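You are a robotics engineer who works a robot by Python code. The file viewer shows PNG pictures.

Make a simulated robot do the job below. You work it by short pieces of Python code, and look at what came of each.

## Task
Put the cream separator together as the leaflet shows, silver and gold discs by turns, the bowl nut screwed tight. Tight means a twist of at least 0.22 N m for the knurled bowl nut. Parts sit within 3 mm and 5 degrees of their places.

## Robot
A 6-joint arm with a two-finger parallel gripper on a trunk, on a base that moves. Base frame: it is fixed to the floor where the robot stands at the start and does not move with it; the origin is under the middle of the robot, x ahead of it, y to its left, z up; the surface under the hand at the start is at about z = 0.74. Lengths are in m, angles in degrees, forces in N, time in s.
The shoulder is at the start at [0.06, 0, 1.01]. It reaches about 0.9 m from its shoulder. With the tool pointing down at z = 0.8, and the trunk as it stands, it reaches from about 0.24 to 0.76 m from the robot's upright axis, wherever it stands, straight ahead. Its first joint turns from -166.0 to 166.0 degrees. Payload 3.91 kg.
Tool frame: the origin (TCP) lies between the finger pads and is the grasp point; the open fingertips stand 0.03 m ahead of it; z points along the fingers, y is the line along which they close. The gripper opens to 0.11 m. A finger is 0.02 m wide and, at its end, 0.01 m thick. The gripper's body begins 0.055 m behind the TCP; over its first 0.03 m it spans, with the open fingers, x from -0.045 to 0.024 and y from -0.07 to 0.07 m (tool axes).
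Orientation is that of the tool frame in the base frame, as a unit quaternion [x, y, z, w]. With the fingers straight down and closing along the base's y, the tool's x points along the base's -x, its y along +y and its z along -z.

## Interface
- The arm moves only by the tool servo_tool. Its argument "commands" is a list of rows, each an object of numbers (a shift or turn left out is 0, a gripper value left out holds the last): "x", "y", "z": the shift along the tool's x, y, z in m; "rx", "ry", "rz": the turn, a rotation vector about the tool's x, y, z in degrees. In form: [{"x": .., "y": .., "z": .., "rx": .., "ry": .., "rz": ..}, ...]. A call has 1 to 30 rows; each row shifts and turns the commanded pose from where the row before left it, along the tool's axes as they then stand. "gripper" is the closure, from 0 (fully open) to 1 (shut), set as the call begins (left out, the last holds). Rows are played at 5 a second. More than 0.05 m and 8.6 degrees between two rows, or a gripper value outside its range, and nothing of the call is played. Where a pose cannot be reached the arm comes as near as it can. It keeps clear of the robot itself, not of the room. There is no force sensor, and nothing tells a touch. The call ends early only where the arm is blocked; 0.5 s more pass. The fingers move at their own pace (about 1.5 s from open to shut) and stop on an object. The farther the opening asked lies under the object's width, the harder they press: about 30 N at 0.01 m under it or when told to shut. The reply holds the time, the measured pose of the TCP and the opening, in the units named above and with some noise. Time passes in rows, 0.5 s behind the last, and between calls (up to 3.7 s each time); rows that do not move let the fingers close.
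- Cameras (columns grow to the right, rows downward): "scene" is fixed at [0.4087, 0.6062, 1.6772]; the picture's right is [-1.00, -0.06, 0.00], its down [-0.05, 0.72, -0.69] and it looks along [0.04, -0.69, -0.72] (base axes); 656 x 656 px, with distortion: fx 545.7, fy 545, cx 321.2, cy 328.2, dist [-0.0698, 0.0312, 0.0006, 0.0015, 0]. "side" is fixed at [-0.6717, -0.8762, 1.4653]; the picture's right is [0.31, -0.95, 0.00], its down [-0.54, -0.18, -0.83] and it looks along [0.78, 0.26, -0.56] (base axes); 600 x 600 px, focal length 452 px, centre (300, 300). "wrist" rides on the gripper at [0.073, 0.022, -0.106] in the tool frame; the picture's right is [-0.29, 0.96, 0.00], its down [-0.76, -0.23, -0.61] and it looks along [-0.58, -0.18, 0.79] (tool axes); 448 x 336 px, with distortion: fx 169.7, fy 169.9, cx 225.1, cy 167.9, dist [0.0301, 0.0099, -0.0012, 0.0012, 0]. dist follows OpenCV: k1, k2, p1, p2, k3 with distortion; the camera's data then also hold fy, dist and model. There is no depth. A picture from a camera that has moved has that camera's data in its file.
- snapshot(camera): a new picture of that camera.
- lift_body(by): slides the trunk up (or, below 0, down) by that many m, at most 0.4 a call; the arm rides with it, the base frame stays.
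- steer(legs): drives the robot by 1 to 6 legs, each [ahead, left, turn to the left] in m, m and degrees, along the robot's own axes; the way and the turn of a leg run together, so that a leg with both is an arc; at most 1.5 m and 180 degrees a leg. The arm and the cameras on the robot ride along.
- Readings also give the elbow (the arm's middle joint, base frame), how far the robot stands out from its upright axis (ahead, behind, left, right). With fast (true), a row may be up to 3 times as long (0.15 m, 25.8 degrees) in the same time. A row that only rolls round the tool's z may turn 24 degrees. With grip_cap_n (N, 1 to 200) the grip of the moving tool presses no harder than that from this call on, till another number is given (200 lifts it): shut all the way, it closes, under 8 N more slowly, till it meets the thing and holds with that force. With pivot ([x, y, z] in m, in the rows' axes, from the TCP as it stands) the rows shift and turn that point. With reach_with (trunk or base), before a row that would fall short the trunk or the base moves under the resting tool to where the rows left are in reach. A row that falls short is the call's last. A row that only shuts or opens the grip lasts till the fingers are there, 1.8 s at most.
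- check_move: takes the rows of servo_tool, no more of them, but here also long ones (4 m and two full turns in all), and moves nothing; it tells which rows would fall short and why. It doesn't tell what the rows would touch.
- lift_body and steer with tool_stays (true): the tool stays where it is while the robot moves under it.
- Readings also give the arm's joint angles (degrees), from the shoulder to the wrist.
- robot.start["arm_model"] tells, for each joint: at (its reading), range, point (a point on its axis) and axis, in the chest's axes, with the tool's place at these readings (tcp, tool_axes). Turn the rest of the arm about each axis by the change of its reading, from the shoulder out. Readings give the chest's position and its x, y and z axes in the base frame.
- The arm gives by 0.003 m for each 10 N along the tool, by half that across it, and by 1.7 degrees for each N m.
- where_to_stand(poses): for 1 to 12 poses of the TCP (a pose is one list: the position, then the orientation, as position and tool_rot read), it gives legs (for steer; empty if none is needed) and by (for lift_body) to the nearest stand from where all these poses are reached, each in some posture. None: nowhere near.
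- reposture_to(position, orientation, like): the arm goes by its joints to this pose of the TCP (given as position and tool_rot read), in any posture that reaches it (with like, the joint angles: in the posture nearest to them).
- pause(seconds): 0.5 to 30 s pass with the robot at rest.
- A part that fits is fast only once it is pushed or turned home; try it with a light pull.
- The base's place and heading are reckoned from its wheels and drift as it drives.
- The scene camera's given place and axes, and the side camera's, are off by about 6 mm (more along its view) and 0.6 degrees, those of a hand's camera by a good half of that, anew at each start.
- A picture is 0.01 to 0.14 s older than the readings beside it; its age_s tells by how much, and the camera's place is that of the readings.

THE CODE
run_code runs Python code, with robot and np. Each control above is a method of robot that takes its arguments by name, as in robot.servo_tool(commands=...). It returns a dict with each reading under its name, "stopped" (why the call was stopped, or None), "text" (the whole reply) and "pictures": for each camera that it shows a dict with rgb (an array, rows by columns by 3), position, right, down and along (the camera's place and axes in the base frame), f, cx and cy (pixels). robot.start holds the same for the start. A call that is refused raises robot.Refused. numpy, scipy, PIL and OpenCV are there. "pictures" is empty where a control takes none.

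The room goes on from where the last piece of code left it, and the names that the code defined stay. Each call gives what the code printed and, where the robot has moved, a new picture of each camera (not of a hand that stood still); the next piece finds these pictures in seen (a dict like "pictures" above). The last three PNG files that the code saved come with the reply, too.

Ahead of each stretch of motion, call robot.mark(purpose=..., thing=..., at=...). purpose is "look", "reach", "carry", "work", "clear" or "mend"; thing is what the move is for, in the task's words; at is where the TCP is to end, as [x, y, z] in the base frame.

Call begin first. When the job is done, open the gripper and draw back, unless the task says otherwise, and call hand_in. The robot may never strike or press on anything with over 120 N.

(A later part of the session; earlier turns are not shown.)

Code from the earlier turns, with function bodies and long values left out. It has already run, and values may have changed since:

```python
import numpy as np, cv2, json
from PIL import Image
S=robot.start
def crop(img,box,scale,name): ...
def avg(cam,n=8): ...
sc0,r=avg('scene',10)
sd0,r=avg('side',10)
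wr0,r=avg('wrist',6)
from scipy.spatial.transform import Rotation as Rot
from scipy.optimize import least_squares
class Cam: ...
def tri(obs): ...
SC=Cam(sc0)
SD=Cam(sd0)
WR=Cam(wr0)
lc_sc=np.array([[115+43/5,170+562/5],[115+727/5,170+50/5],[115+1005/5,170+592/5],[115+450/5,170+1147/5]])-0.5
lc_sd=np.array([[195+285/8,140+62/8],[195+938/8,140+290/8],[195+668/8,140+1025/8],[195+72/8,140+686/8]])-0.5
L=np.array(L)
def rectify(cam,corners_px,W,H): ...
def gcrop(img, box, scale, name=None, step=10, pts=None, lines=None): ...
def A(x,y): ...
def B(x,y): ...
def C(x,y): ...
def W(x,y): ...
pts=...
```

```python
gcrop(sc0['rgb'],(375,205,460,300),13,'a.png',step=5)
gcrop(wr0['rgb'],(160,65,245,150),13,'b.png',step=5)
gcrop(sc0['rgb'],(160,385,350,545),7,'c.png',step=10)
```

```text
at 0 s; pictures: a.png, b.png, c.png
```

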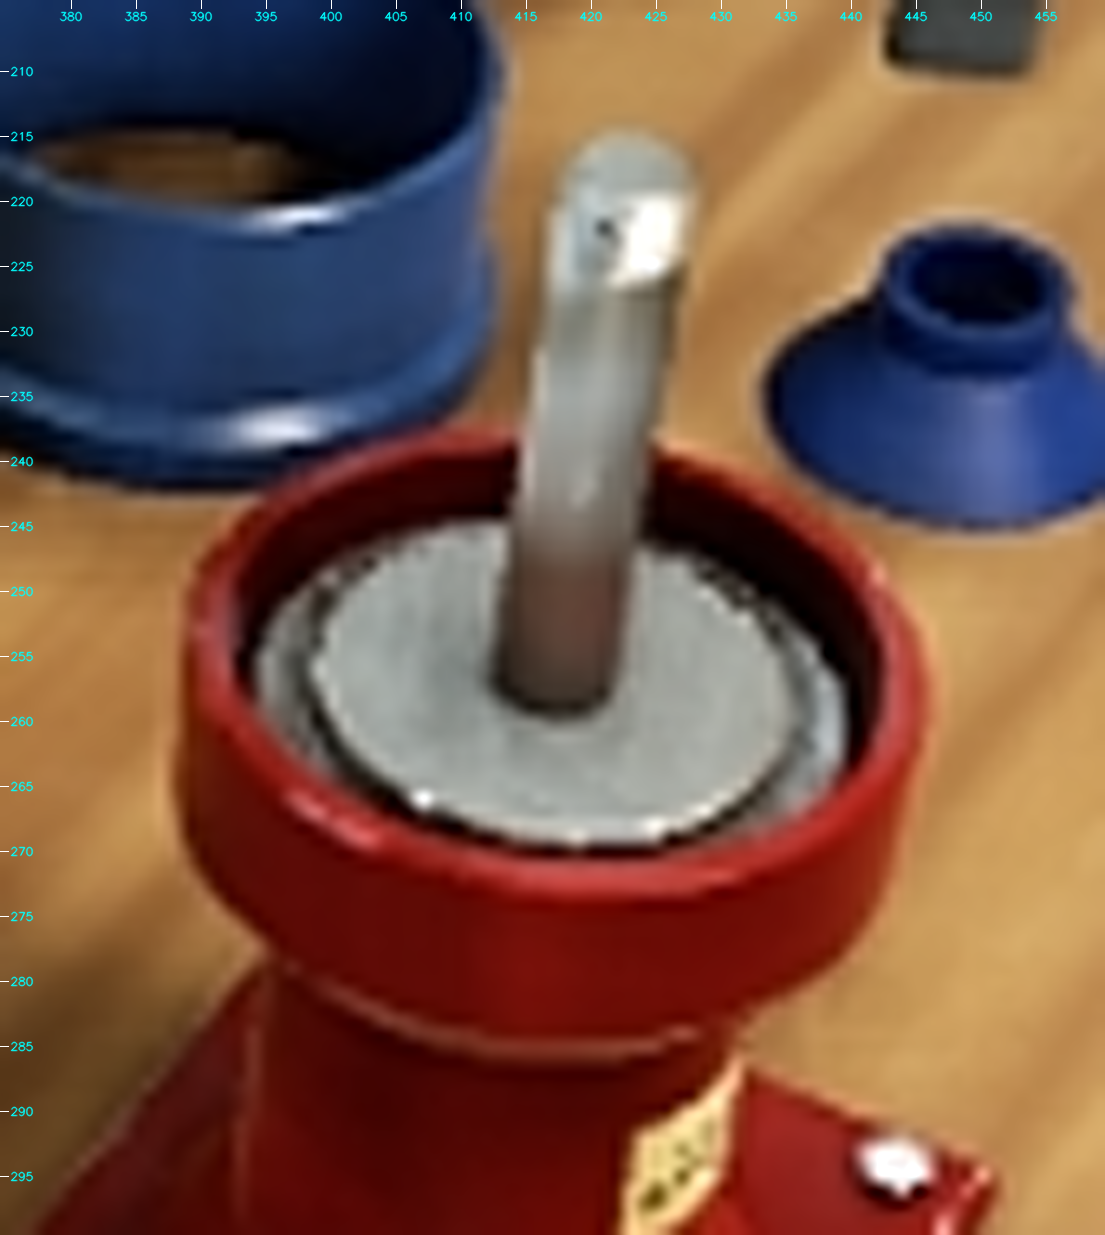

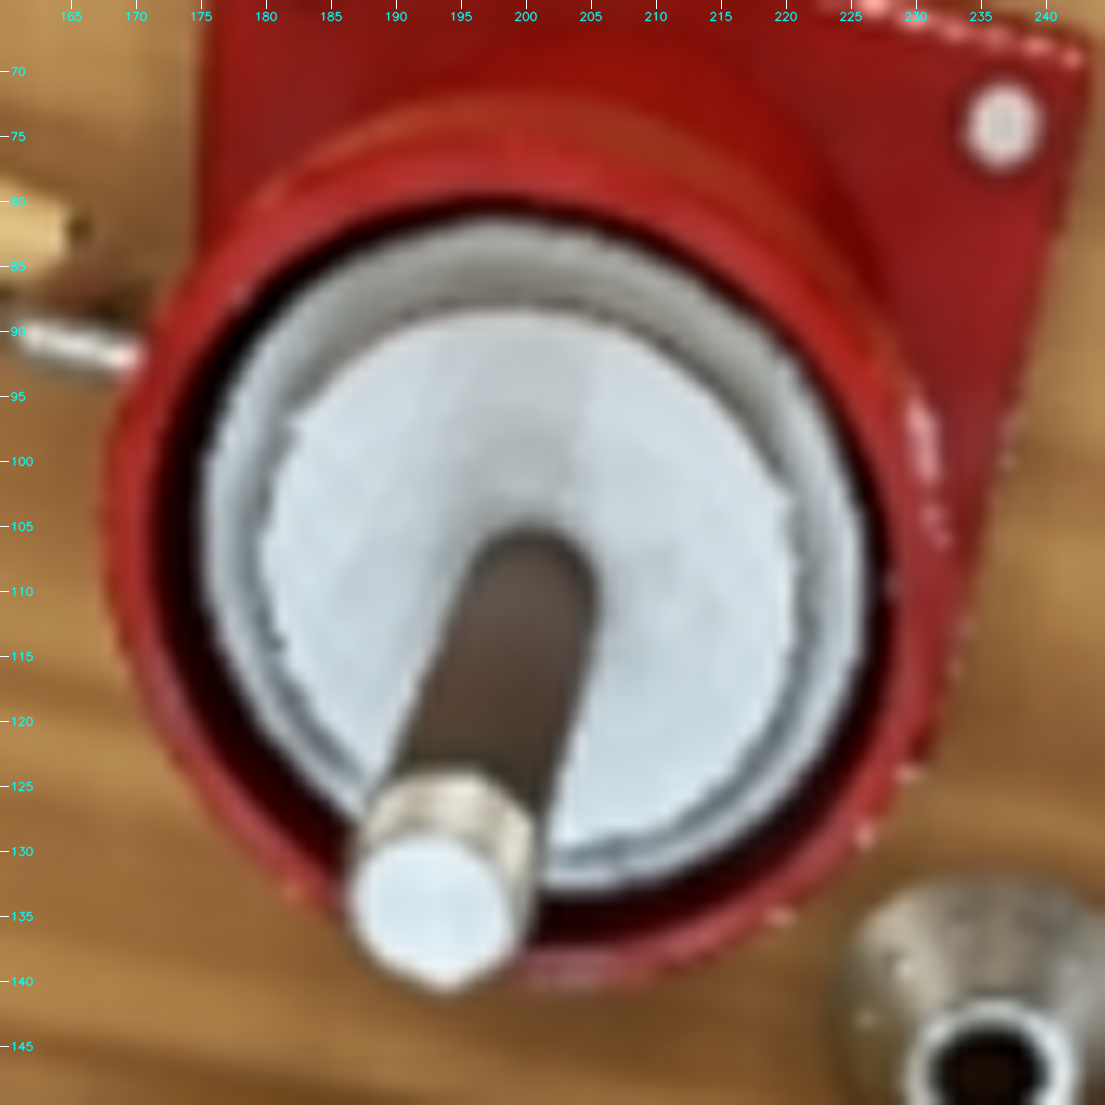

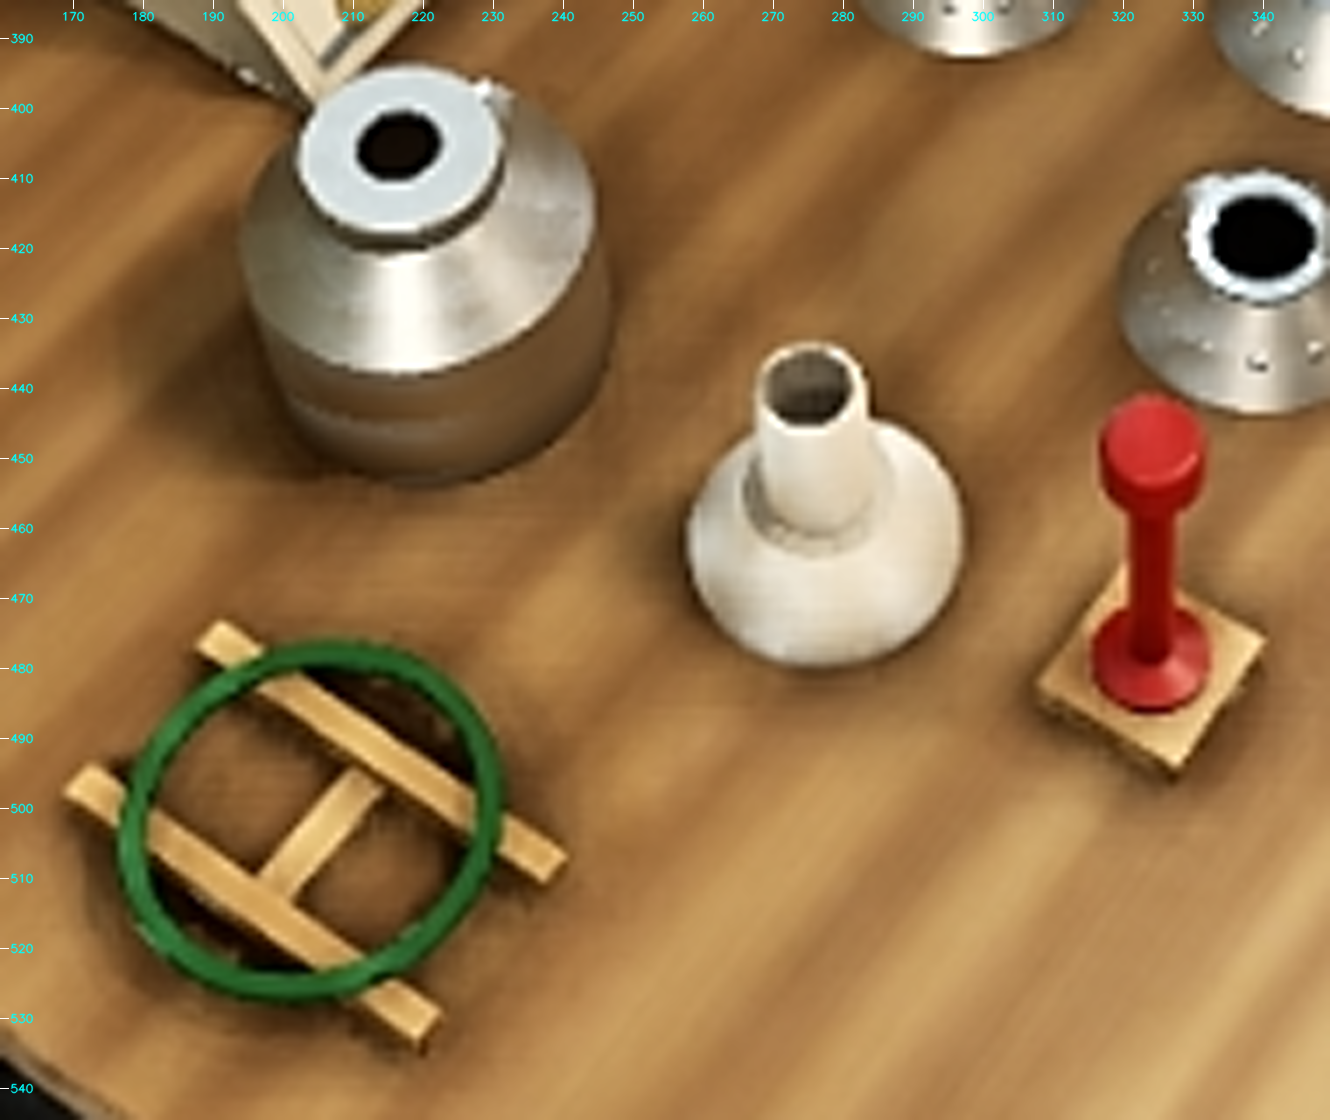

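```python
import copy
def Ds(x,y): return np.array([80+(x+.5)/7-.5,185+(y+.5)/7-.5])
def Ec(x,y): return np.array([160+(x+.5)/7-.5,385+(y+.5)/7-.5])
pts['spindle']=[(SC,np.array([423.0,217.8])),(SD,Ds(1001,240)),(WR,np.array([192.8,134.6]))]
pts['boltA']=[(SC,np.array([443.3,294.2])),(SD,Ds(1038,950)),(WR,W(638,211))]
pts['boltB']=[(SC,B(629,937)),(SD,Ds(841,798)),(WR,np.array([236.6,74.1]))]
pts['g1'].append((SD,Ds(517,764)));pts['g2'].append((SD,Ds(323,637)));pts['g3'].append((SD,Ds(177,517)))
pts['s2'].append((SD,Ds(668,535)));pts['s3'].append((SD,Ds(495,480)));pts['dist']=[(SC,Ec(808,386)),(WR,W(1379,511)),(SD,Ds(447,249))]
pts['hood']=[(SC,Ec(399,146)),(SD,Ds(671,147))]
pts['plug']=[(SC,Ec(1152,440)),(SD,Ds(251,231))]
pts['ring']=[(SC,Ec(310,819)),(SD,Ds(447,253)),(WR,W(1410,554))]
pts['s4']=[(SC,A(836,103)),(SD,Ds(827,430))]
for i in range(4): pts['L%d'%i]=[(SC,lc_sc[i]),(SD,lc_sd[i])]
pts['L2'].append((WR,W(762,573)))
def corrected(c,p):
    n=copy.copy(c); n.R=Rot.from_rotvec(p[:3]).as_matrix()@c.R; n.pos=c.pos+c.R.T@p[3:6]; return n
def BA0(pts):
    names=list(pts); X0=np.array([tri(pts[k])[0] for k in names])
    cams=[SC,SD,WR]
    def f(p):
        cs=[corrected(c,p[6*i:6*i+6]) for i,c in enumerate(cams)]
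        X=p[18:].reshape(-1,3); r=[]
        for k,x in zip(names,X):
            for c,uv in pts[k]:
                r+=list((cs[cams.index(c)].proj(x)[0]-uv)/0.5)
        sg=np.r_[[np.radians(.4)]*3,.004,.004,.007]
        r+=list(p[:6]/sg)+list(p[6:12]/sg)+list(p[12:18]/(sg*.55))
        return np.array(r)
    s=least_squares(f,np.r_[np.zeros(18),X0.ravel()],loss='soft_l1',x_scale=0.01)
    return s,dict(zip(names,s.x[18:].reshape(-1,3)))
s,LM=BA0(pts)
for i in range(3): print(np.degrees(s.x[6*i:6*i+3]).round(2),(s.x[6*i+3:6*i+6]*1000).round(1))
SC1,SD1,WR1=[corrected(c,s.x[6*i:6*i+6]) for i,c in enumerate([SC,SD,WR])]
mp={SC:SC1,SD:SD1,WR:WR1}
for k,x in LM.items(): print(k,x.round(4),'r=%.3f'%np.hypot(*x[:2]),[ (mp[c].proj(x)[0]-uv).round(1) for c,uv in pts[k]])
```

```text
[-0.07  0.07  0.12] [-0.9 -1.4  7.7]
[-0.16 -0.23  0.05] [ 3.8  0.6 -2.4]
[-0.02  0.05 -0.02] [ 1.7 -0.5 -1.8]
spindle [ 0.2594 -0.3773  1.0014] r=0.458 [array([-0.3, -0.3]), array([ 0.1, -0. ]), array([ 0.1, -0.3])]
boltA [ 0.1746 -0.4088  0.7555] r=0.445 [array([-0.2,  0.1]), array([ 0.1, -0.2]), array([-0.1, -0.2])]
boltB [ 0.241  -0.2902  0.7556] r=0.377 [array([-0.3, -0.2]), array([-0. ,  0.1]), array([ 0.1, -0.3])]
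float [ 0.0752 -0.5105  0.7661] r=0.516 [array([-0.3,  0.4]), array([ 0.1, -0.2]), array([-0.2, -0.2])]
blue [ 0.136  -0.6686  0.7766] r=0.682 [array([0.4, 0. ]), array([-0.1,  0.1]), array([-0. ,  0.5])]
g4 [-0.0081 -0.5972  0.7677] r=0.597 [array([-0.1, -0.1]), array([-0.1,  0.1])]
nut [-0.1292 -0.6713  0.755 ] r=0.684 [array([-0. , -0.1]), array([-0.,  0.])]
chamber [-0.1138 -0.8396  0.7927] r=0.847 [array([0.2, 0.3]), array([ 0.2, -0.2])]
bsp [ 0.3005 -0.6972  0.8084] r=0.759 [array([1.3, 0. ]), array([0.1, 0.2]), array([0.3, 1.1])]
ysp [ 0.4706 -0.5576  0.7985] r=0.730 [array([-0. , -0.1]), array([-0. ,  0.1])]
g1 [ 0.2082 -0.1638  0.7655] r=0.265 [array([ 0. , -0.2]), array([0.2, 0.2]), array([-0.1,  0.4])]
g2 [ 0.2707 -0.0287  0.7655] r=0.272 [array([0.2, 0.2]), array([-0.1,  0. ]), array([ 0.2, -0.2])]
g3 [0.3385 0.0992 0.7649] r=0.353 [array([-0.1, -0.1]), array([-0.,  0.]), array([-0.2,  0.1])]
s1 [ 0.4373 -0.3453  0.7659] r=0.557 [array([0.1, 0.1]), array([-0. ,  0.1])]
s2 [ 0.3932 -0.1239  0.7661] r=0.412 [array([-0., -0.]), array([ 0.3, -0.2]), array([0.4, 0. ])]
s3 [ 0.4144 -0.0191  0.7657] r=0.415 [array([0.4, 0.2]), array([0. , 0.5]), array([ 0.2, -0. ])]
dist [0.5291 0.0726 0.8193] r=0.534 [array([-0.1, -0.1]), array([ 0. , -0.1]), array([-0.,  0.])]
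hood [0.6458 0.0153 0.834 ] r=0.646 [array([-0., -0.]), array([-0.,  0.])]
plug [0.4378 0.108  0.8615] r=0.451 [array([-0.1, -0.1]), array([-0.3,  0.2])]
ring [0.6503 0.1698 0.7523] r=0.672 [array([0.1, 0.1]), array([-0.2, -0.2]), array([-0.2,  0.3])]
s4 [ 0.5082 -0.1396  0.765 ] r=0.527 [array([0., 0.]), array([ 0., -0.])]
L0 [ 0.8281 -0.1296  1.0048] r=0.838 [array([0. , 0.1]), array([ 0.1, -0.1])]
L1 [ 0.6248 -0.4982  1.0055] r=0.799 [array([0., 0.]), array([ 0., -0.])]
L2 [ 0.4946 -0.4281  0.7411] r=0.654 [array([-0.7, -0.4]), array([-0.5,  0.1]), array([-0.2, -0.7])]
L3 [ 0.6984 -0.0594  0.747 ] r=0.701 [array([0.2, 0.2]), array([ 0.4, -0.4])]
at 0 s; pictures: none, as the robot has not moved
```

```python
from scipy.ndimage import map_coordinates, gaussian_filter1d
def circ(c,r,n=72,a0=0,a1=360):
    a=np.radians(np.linspace(a0,a1,n,endpoint=(a1-a0)%360!=0))
    return np.array(c)+np.stack([r*np.cos(a),r*np.sin(a),0*a],1)
def fit_px(obs,x0,free=(0,1,2,3)):
    # obs: list of (cam, px array); circle x,y,z,r horizontal
    x0=np.array(x0,float); free=list(free)
    def f(p):
        q=x0.copy(); q[free]=p; r=[]
        for c,uv in obs:
            P=c.onz(uv,q[2]); d=P[:,:2]-q[:2]; n=np.linalg.norm(d,axis=1)
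            Q=np.c_[q[:2]+d/n[:,None]*q[3],np.full(len(n),q[2])]
            T=np.c_[-d[:,1],d[:,0],0*n]/n[:,None]
            a=c.proj(Q); t=c.proj(Q+T*1e-4)-a; t/=np.linalg.norm(t,axis=1,keepdims=True)
            e=uv-a; r+=list(e[:,0]*t[:,1]-e[:,1]*t[:,0])
        return np.array(r)
    s=least_squares(f,x0[free],loss='soft_l1',f_scale=0.3,x_scale=0.001)
    q=x0.copy(); q[free]=s.x
    return q,np.sqrt(np.mean(s.fun**2))
def edges(c,q,arcs=((0,360),),w=2.0,fn=None,sign=0,n=None,thr=6):
    img=c.rgb.astype(float); out=[]
    for a0,a1 in arcs:
        m=n or max(6,int((a1-a0)/5))
        P=circ(q[:3],q[3],m,a0,a1); d=(P-q[:3])/q[3]; T=np.c_[-d[:,1],d[:,0],0*d[:,0]]
        a=c.proj(P); t=c.proj(P+T*1e-4)-a; t/=np.linalg.norm(t,axis=1,keepdims=True)
        nn=np.c_[t[:,1],-t[:,0]]; o=c.proj(P+d*1e-4)-a; nn*=np.sign((nn*o).sum(1))[:,None]
        ss=np.arange(-w-1,w+1.01,0.1)
        for p,v in zip(a,nn):
            if not(2<p[0]<img.shape[1]-3 and 2<p[1]<img.shape[0]-3): continue
            xy=p+ss[:,None]*v
            prof=np.stack([map_coordinates(img[...,k],[xy[:,1],xy[:,0]],order=1) for k in range(3)],1)
            if fn is not None: prof=fn(prof)[:,None]
            g=gaussian_filter1d(prof,5,axis=0,order=1,mode='nearest')*10
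            sc=np.linalg.norm(g,axis=1) if sign==0 else sign*g.mean(1)
            i=np.argmax(sc[10:-10])+10
            if sc[i]>thr and 10<i<len(ss)-11: out.append(xy[i])
    return np.array(out)
def fitc(specs,x0,free=(0,1,2,3),it=3,w=2.0):
    q=np.array(x0,float)
    for k in range(it):
        obs=[]
        for sp in specs:
            c=sp[0]; kw=dict(sp[1]) if len(sp)>1 else {}
            kw.setdefault('w',w if k==0 else min(w,1.5))
            e=edges(c,q,**kw)
            if len(e): obs.append((c,e))
        q,r=fit_px(obs,q,free)
    return q,r,obs
def show(c,circs,name=None,pad=8,size=900,step=5,pts=None):
    Ls=[c.proj(circ(q[:3],q[3],48)) for q in circs]
    al=np.vstack(Ls); lo=np.floor(al.min(0)-pad); hi=np.ceil(al.max(0)+pad)
    sc=max(1,int(size/max(hi-lo)))
    return gcrop(c.rgb,(lo[0],lo[1],hi[0],hi[1]),sc,name,step=step if sc>=8 else 20,lines=Ls,pts=pts)
def tile(ims,name):
    H=max(i.shape[0] for i in ims)
    Image.fromarray(np.hstack([np.pad(i,((0,H-i.shape[0]),(0,4),(0,0))) for i in ims])).save(name)
lum=lambda p:p.mean(1)
green=lambda p:p[:,1]
ax=LM['spindle'][:2]
# housing inner top rim, platform, flange
def P13(box,l): return np.array([[box[0]+(x+.5)/13-.5,box[1]+(y+.5)/13-.5] for x,y in l])
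hin=fit_px([(SC1,P13((375,205),[(236,640),(262,540),(350,480),(450,452),(700,482),(820,565),(884,680),(850,780),(720,845),(580,856),(420,822),(300,745)])),
 (WR1,P13((160,65),[(150,520),(200,350),(330,235),(500,195),(680,245),(820,380),(890,570),(860,770),(740,905),(580,945),(290,830),(190,690)]))],[*ax,.9,.055])
print('housing in',hin)
plat=fit_px([(SC1,P13((375,205),[(313,665),(345,580),(420,535),(700,568),(770,630),(795,700),(750,790),(660,836),(560,842),(430,805),(345,735)])),
 (WR1,P13((160,65),[(260,560),(295,420),(400,330),(520,308),(660,345),(770,460),(797,580),(770,730),(690,815),(580,848),(300,700)]))],[*ax,.9,.043])
print('platform',plat)
fl=fit_px([(SC1,P13((375,205),[(255,670),(290,595),(380,540),(790,625),(845,720),(835,780)])),
 (WR1,P13((160,65),[(202,520),(235,370),(340,260),(500,215),(670,260),(800,380),(865,580),(820,760),(720,855),(590,890),(300,760),(230,650)]))],[*ax,.89,.05])
print('flange',fl)
sb=fit_px([(SC1,P13((375,205),[(497,670),(515,705),(560,720),(605,700),(618,670)])),
 (WR1,P13((160,65),[(468,570),(490,538),(530,527),(575,545),(598,590)]))],[*plat[0][:3],.01],free=(0,1,3))
print('spindle base',sb)
st=fit_px([(WR1,P13((160,65),[(355,900),(380,850),(430,833),(490,855),(515,910),(495,965),(445,990),(380,965)]))],[*ax,1.0014,.01],free=(0,1,3))
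print('spindle top',st)
cs=[hin[0],plat[0],fl[0],sb[0],st[0]]
tile([show(c,cs,size=600) for c in (SC1,SD1,WR1)],'a.png')
grn=lambda p:p[:,1]-p[:,0]
ro=fitc([(SC1,dict(fn=grn,sign=-1))],[*LM['ring'],.052],free=(0,1,3),w=3);print(ro[:2])
ri=fitc([(SC1,dict(fn=grn,sign=1))],[*LM['ring'],.044],free=(0,1,3),w=3);print(ri[:2])
tile([show(c,[ro[0],ri[0]],size=600) for c in (SC1,SD1,WR1)],'b.png')
```

```text
housing in (array([ 0.25856933, -0.37732291,  0.9024331 ,  0.05604322]), np.float64(0.3791400913768502))
platform (array([ 0.25897853, -0.37728867,  0.8960227 ,  0.04195712]), np.float64(0.45170012816299365))
flange (array([ 0.25890612, -0.37744938,  0.88982194,  0.05164436]), np.float64(0.30319217848486213))
spindle base (array([ 0.25814131, -0.37710585,  0.8960227 ,  0.01013741]), np.float64(0.32478882169983186))
spindle top (array([ 0.26015573, -0.3774361 ,  1.0014    ,  0.00974512]), np.float64(0.22796989533899803))
(array([0.6504814 , 0.16858656, 0.75228347, 0.0497948 ]), np.float64(0.16376545666781353))
(array([0.65041987, 0.16866774, 0.75228347, 0.04248155]), np.float64(0.1348437639578488))
at 0 s; pictures: a.png, b.png
```

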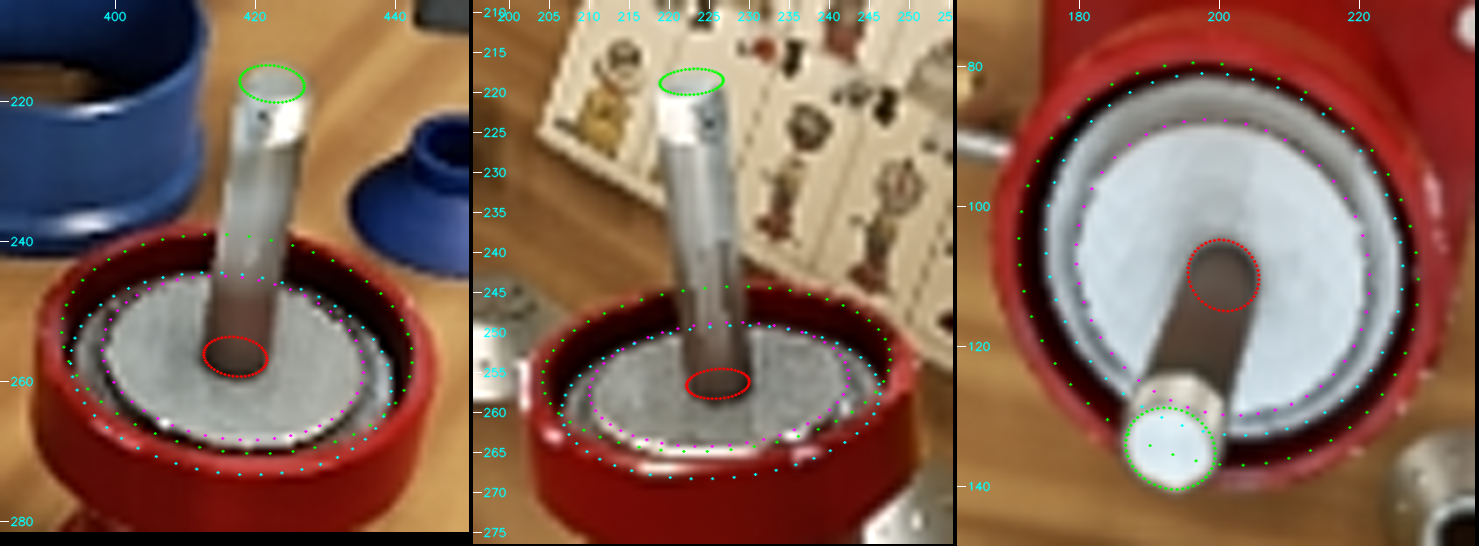

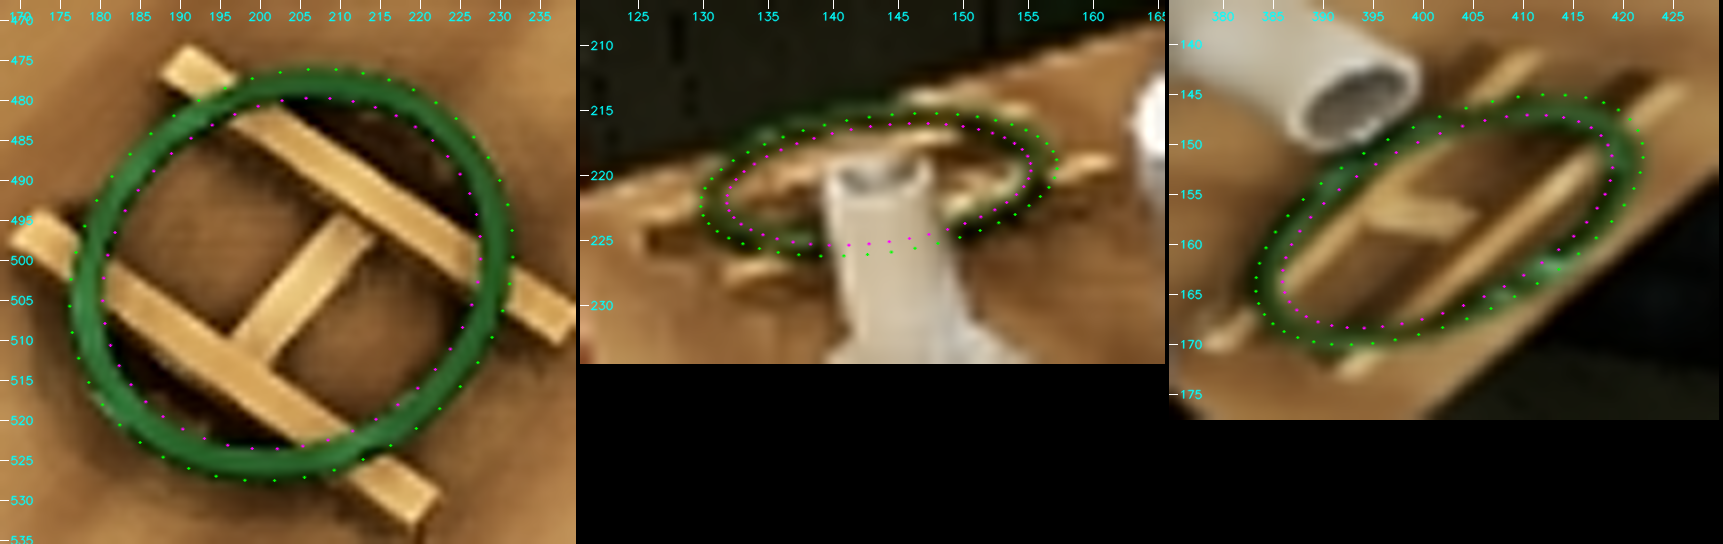

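```python
def pose(r): return np.array(r['position'],float),Rot.from_quat(r['tool_rot']).as_matrix()
p0,R0=pose(S)
def fingerpts(wd,sgn):
    y=sgn*wd/2
    return np.array([[.01,y,.03],[-.01,y,.03],[.01,y+sgn*.01,.03],[-.01,y+sgn*.01,.03],[.01,y,0],[-.01,y,0]])
F=np.vstack([fingerpts(.11,1),fingerpts(.11,-1)])@R0.T+p0
tile([gcrop(wr0['rgb'],(100,140,190,230),8,pts=WR1.proj(F)),gcrop(wr0['rgb'],(275,100,385,190),8,pts=WR1.proj(F))],'a.png')
tile([gcrop(sd0['rgb'],(135,70,235,195),8,pts=SD1.proj(F)),gcrop(sc0['rgb'],(420,100,490,220),8,pts=SC1.proj(F))],'b.png')
tile([gcrop(sd0['rgb'],(248,365,295,408),14,step=5),gcrop(sd0['rgb'],(135,283,175,315),16,step=5),gcrop(sd0['rgb'],(298,332,342,370),14,step=5)],'c.png')
r=robot.snapshot(camera='wrist'); print(r.keys(), r['pictures']['wrist']['position'], r['pictures']['wrist']['along'])
r=robot.snapshot(camera='wrist'); print(r['pictures']['wrist']['position'], r['pictures']['wrist']['along'])
print((WR.pos-p0)@R0, WR.R@R0)
```

```text
dict_keys(['stopped', 'text', 'taken', 'pictures']) [ 0.1623 -0.2978  1.2382] [ 0.5821 -0.1768 -0.7936]
[ 0.1623 -0.2978  1.2382] [ 0.5821 -0.1768 -0.7936]
[ 0.0725  0.0224 -0.1057] [[-2.90100223e-01  9.56996183e-01  4.07145135e-04]
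 [-7.59582550e-01 -2.29998164e-01 -6.08387371e-01]
 [-5.82130750e-01 -1.76802572e-01  7.93640120e-01]]
at 0 s; pictures: a.png, b.png, c.png
```

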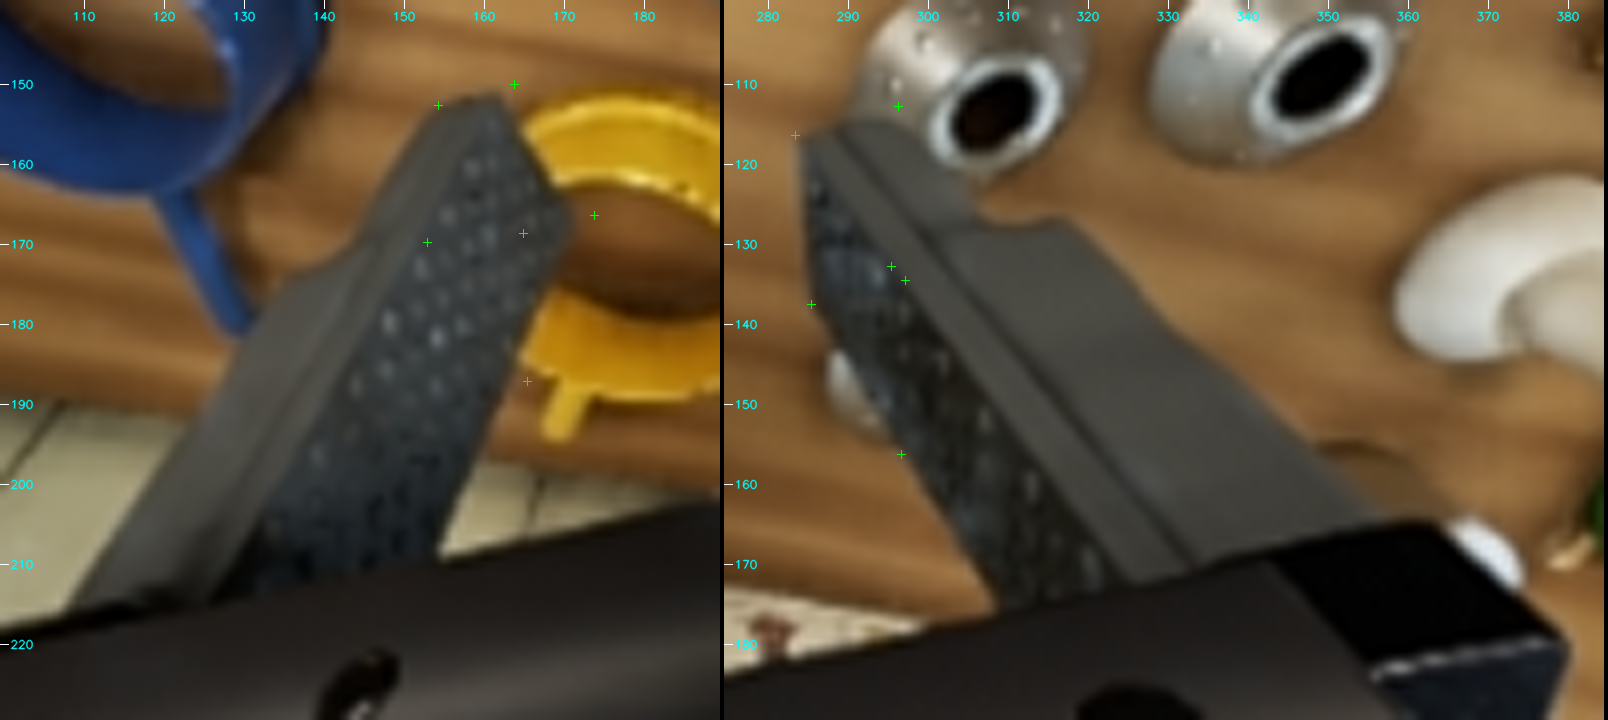

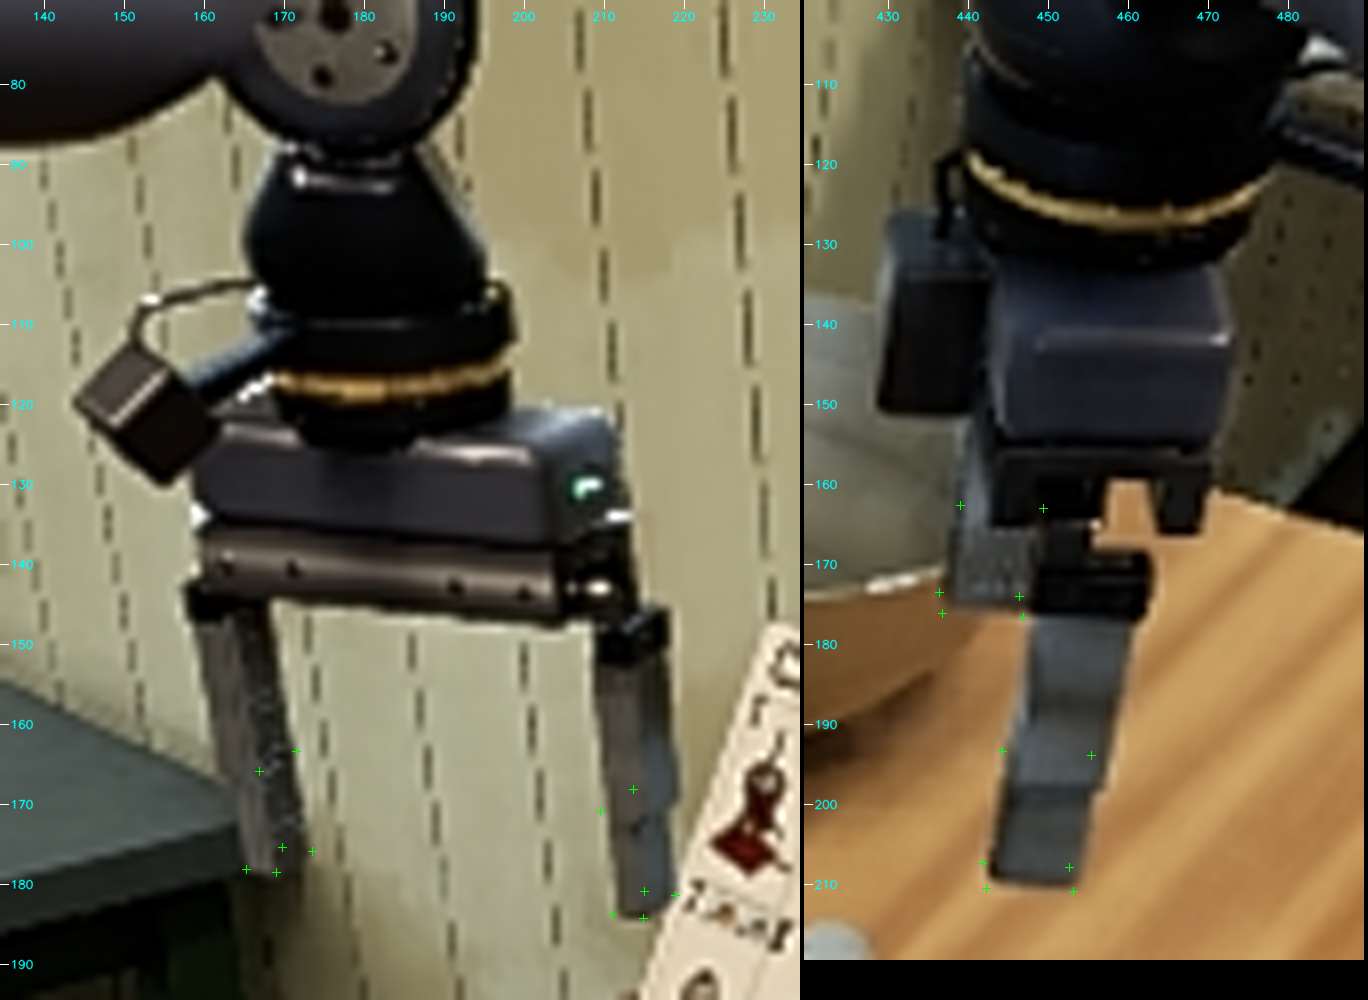

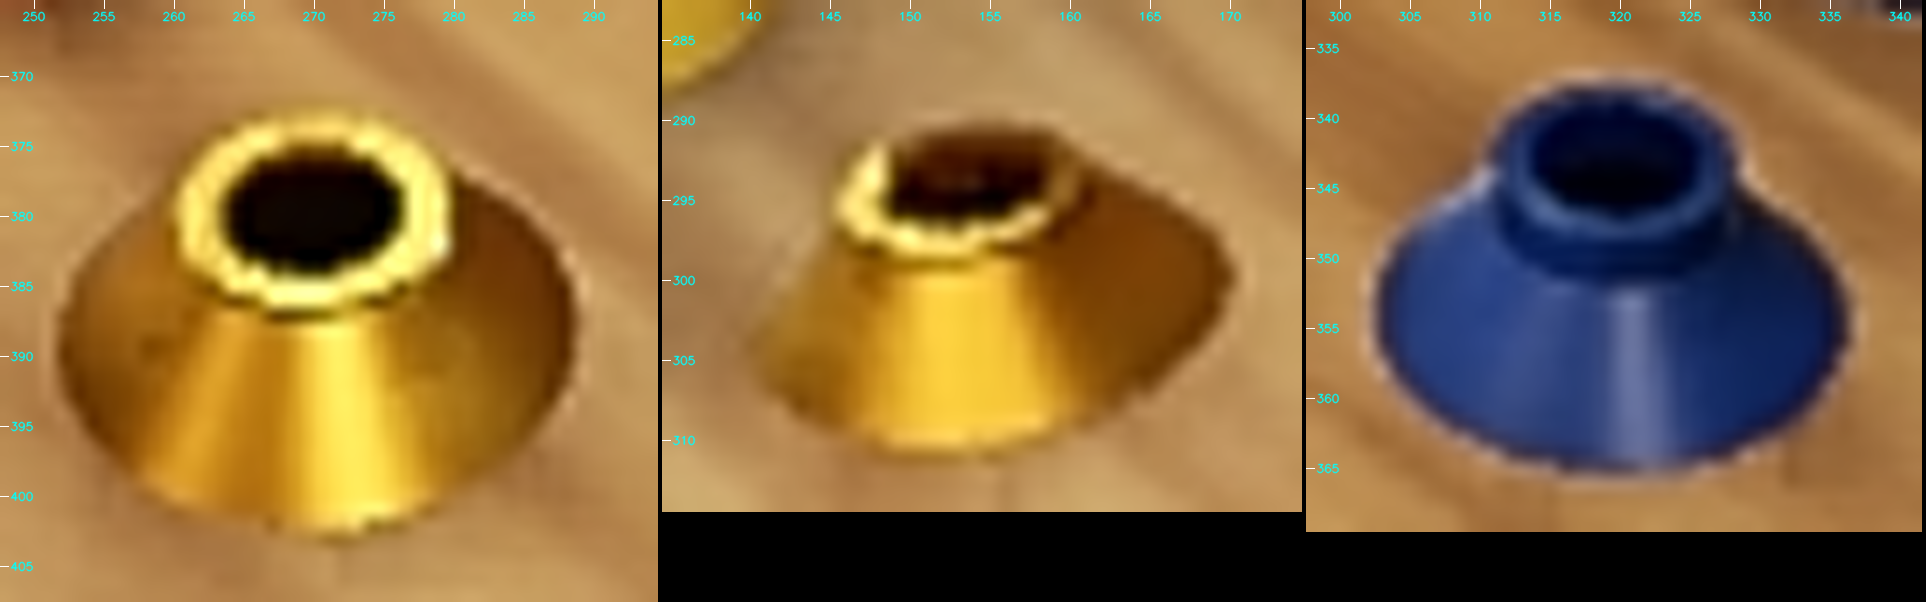

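```python
def view_az(c,q): 
    d=c.pos[:2]-np.array(q[:2]); return np.degrees(np.arctan2(d[1],d[0]))
def near(c,q,h=100): 
    a=view_az(c,q); return ((a-h,a+h),)
res={}
LM['s5']=SC1.onz(A(103,286),0.7655)[0]
for k in ['g1','g2','g3','g4','s1','s2','s3','s4','s5','blue']:
    q=LM[k]
    cams=[SC1]+([SD1] if k in('g4','blue') else [])+([WR1] if k in('g1','g2','g3','s1','s3','blue') else [])
    fr=(0,1,2,3) if len(cams)>1 else (0,1,3)
    h=fitc([(c,dict(sign=1)) for c in cams],[*q,.0135],free=fr)
    try: o=fitc([(c,dict(arcs=near(c,q,110))) for c in cams],[*h[0][:3],.019],free=(3,))
    except Exception as e: o=(np.zeros(4),0)
    cams2=cams+([SD1] if k in('g1','s2','s3') else [])
    b=fitc([(c,dict(arcs=near(c,q,105))) for c in cams2],[q[0],q[1],.741,.039],free=(0,1,2,3) if len(cams2)>1 else (0,1,3),w=3)
    res[k]=(h[0],o[0],b[0])
    print(k,'hole',h[0].round(4),round(h[1],2),'collar',o[0][3].round(4),round(o[1],2),'rim',b[0].round(4),round(b[1],2))
tile([show(c,res['g4'],size=480,pad=4) for c in (SC1,SD1)]+[show(c,res['g1'],size=480,pad=4) for c in (SC1,WR1)],'a.png')
tile([show(c,res['s3'],size=480,pad=4) for c in (SC1,SD1,WR1)]+[show(SC1,res['s5'],size=480,pad=4)],'b.png')
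```

```text
g1 hole [ 0.2087 -0.1642  0.7645  0.0146] 0.36 collar 0.0146 0.4 rim [ 0.2084 -0.1645  0.7389  0.0413] 0.34
g2 hole [ 0.2712 -0.0287  0.765   0.0147] 0.34 collar 0.0147 0.39 rim [ 0.2713 -0.0289  0.738   0.0414] 0.46
g3 hole [0.3388 0.0993 0.7644 0.0147] 0.42 collar 0.0147 0.49 rim [0.3388 0.099  0.7379 0.0414] 0.44
g4 hole [-0.0088 -0.5976  0.7677  0.0146] 0.17 collar 0.0145 0.16 rim [-0.0085 -0.5975  0.741   0.0412] 0.3
s1 hole [ 0.4373 -0.3448  0.7653  0.0143] 0.26 collar 0.0142 0.3 rim [ 0.4371 -0.3453  0.7382  0.0404] 0.53
s2 hole [ 0.3926 -0.1222  0.7661  0.0148] 0.14 collar 0.0148 0.16 rim [ 0.3924 -0.1224  0.7395  0.0413] 0.48
s3 hole [ 0.4146 -0.0192  0.7643  0.0145] 0.36 collar 0.0145 0.43 rim [ 0.4145 -0.0189  0.7393  0.0415] 0.42
s4 hole [ 0.5079 -0.1381  0.765   0.0147] 0.19 collar 0.0148 0.16 rim [ 0.5071 -0.136   0.741   0.0408] 0.47
s5 hole [0.9134 0.0247 0.7655 0.0146] 0.3 collar 0.0214 0.41 rim [0.9132 0.025  0.741  0.0416] 0.22
blue hole [ 0.1378 -0.67    0.7775  0.0167] 0.68 collar 0.0175 0.66 rim [ 0.1371 -0.6691  0.7408  0.041 ] 0.22
at 0 s; pictures: a.png, b.png
```

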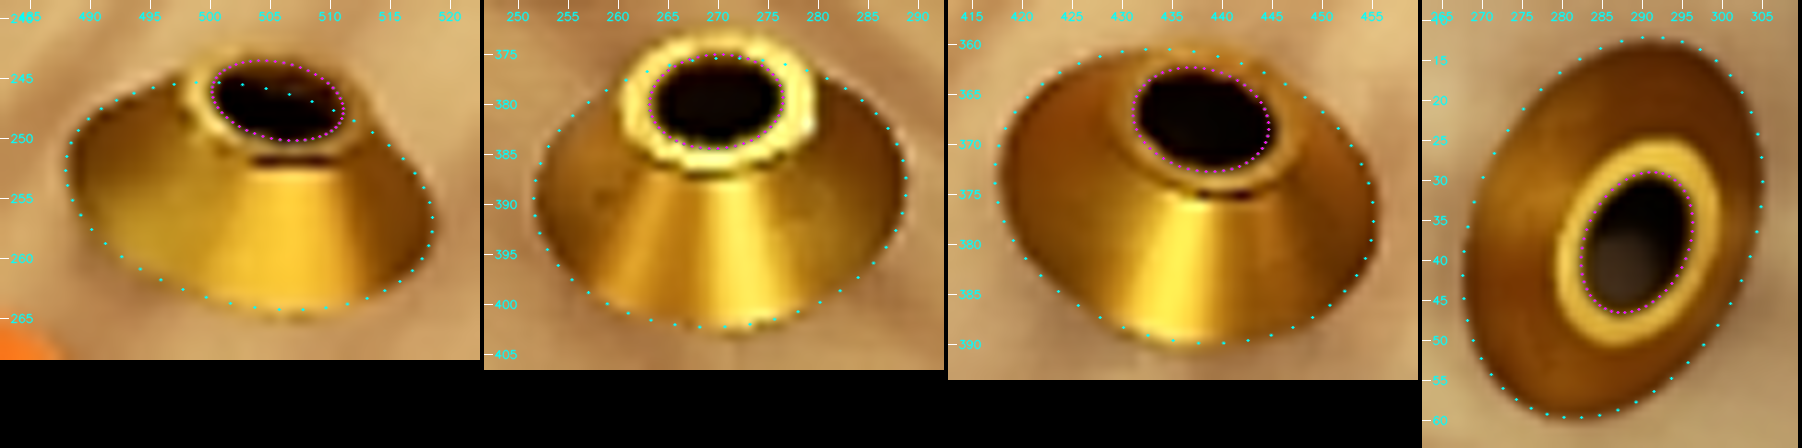

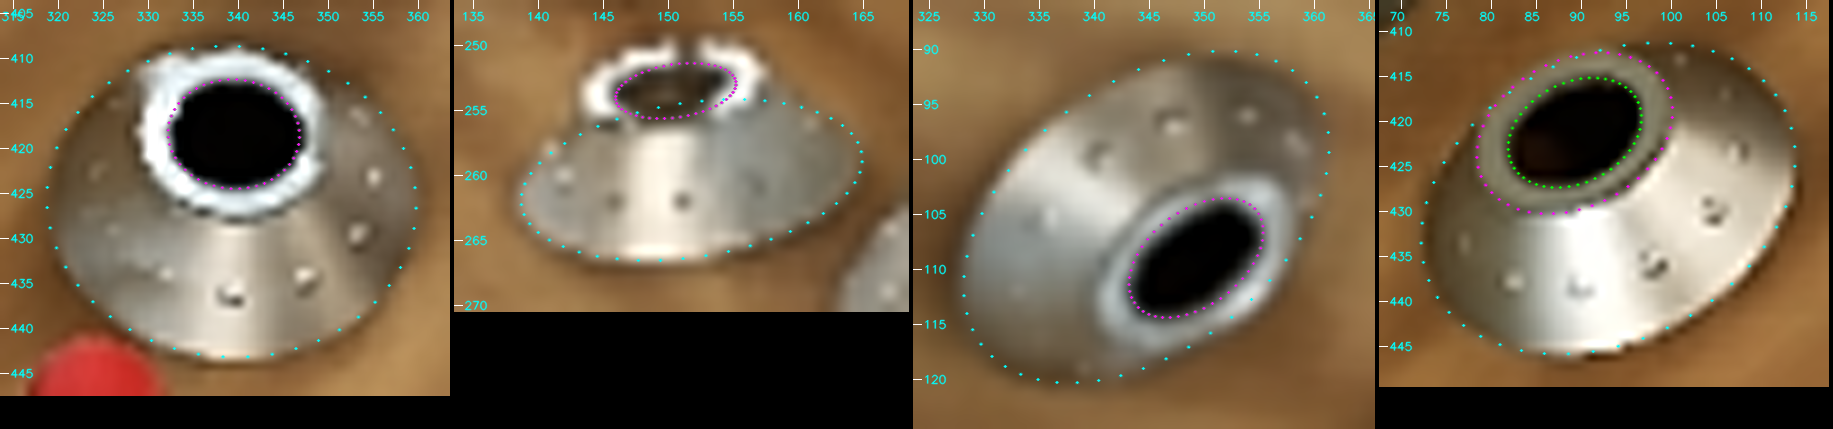

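```python
ZT=0.739
for n,c,uv in [('FL',SC1,(328,655)),('BL',SC1,(38,438)),('FR',SC1,(584,196)),('FR',SD1,(393,585)),('BR',SD1,(574,366)),('FL',SD1,(65,239))]:
    print(n,c.onz(uv,ZT)[0].round(3))
gcrop(sd0['rgb'],(0,200,220,600),2.8,'a.png',step=20)
gcrop(sc0['rgb'],(360,330,656,656),3.6,'b.png',step=20)
tile([gcrop(sd0['rgb'],(380,275,510,375),8,step=10),gcrop(sc0['rgb'],(360,125,455,205),8,step=10)],'c.png')
```

```text
FL [0.413 0.399 0.739]
BL [1.019 0.056 0.739]
FR [-0.317 -0.919  0.739]
FR [-0.327 -0.916  0.739]
BR [ 0.285 -1.252  0.739]
FL [0.452 0.362 0.739]
at 0 s; pictures: a.png, b.png, c.png
```

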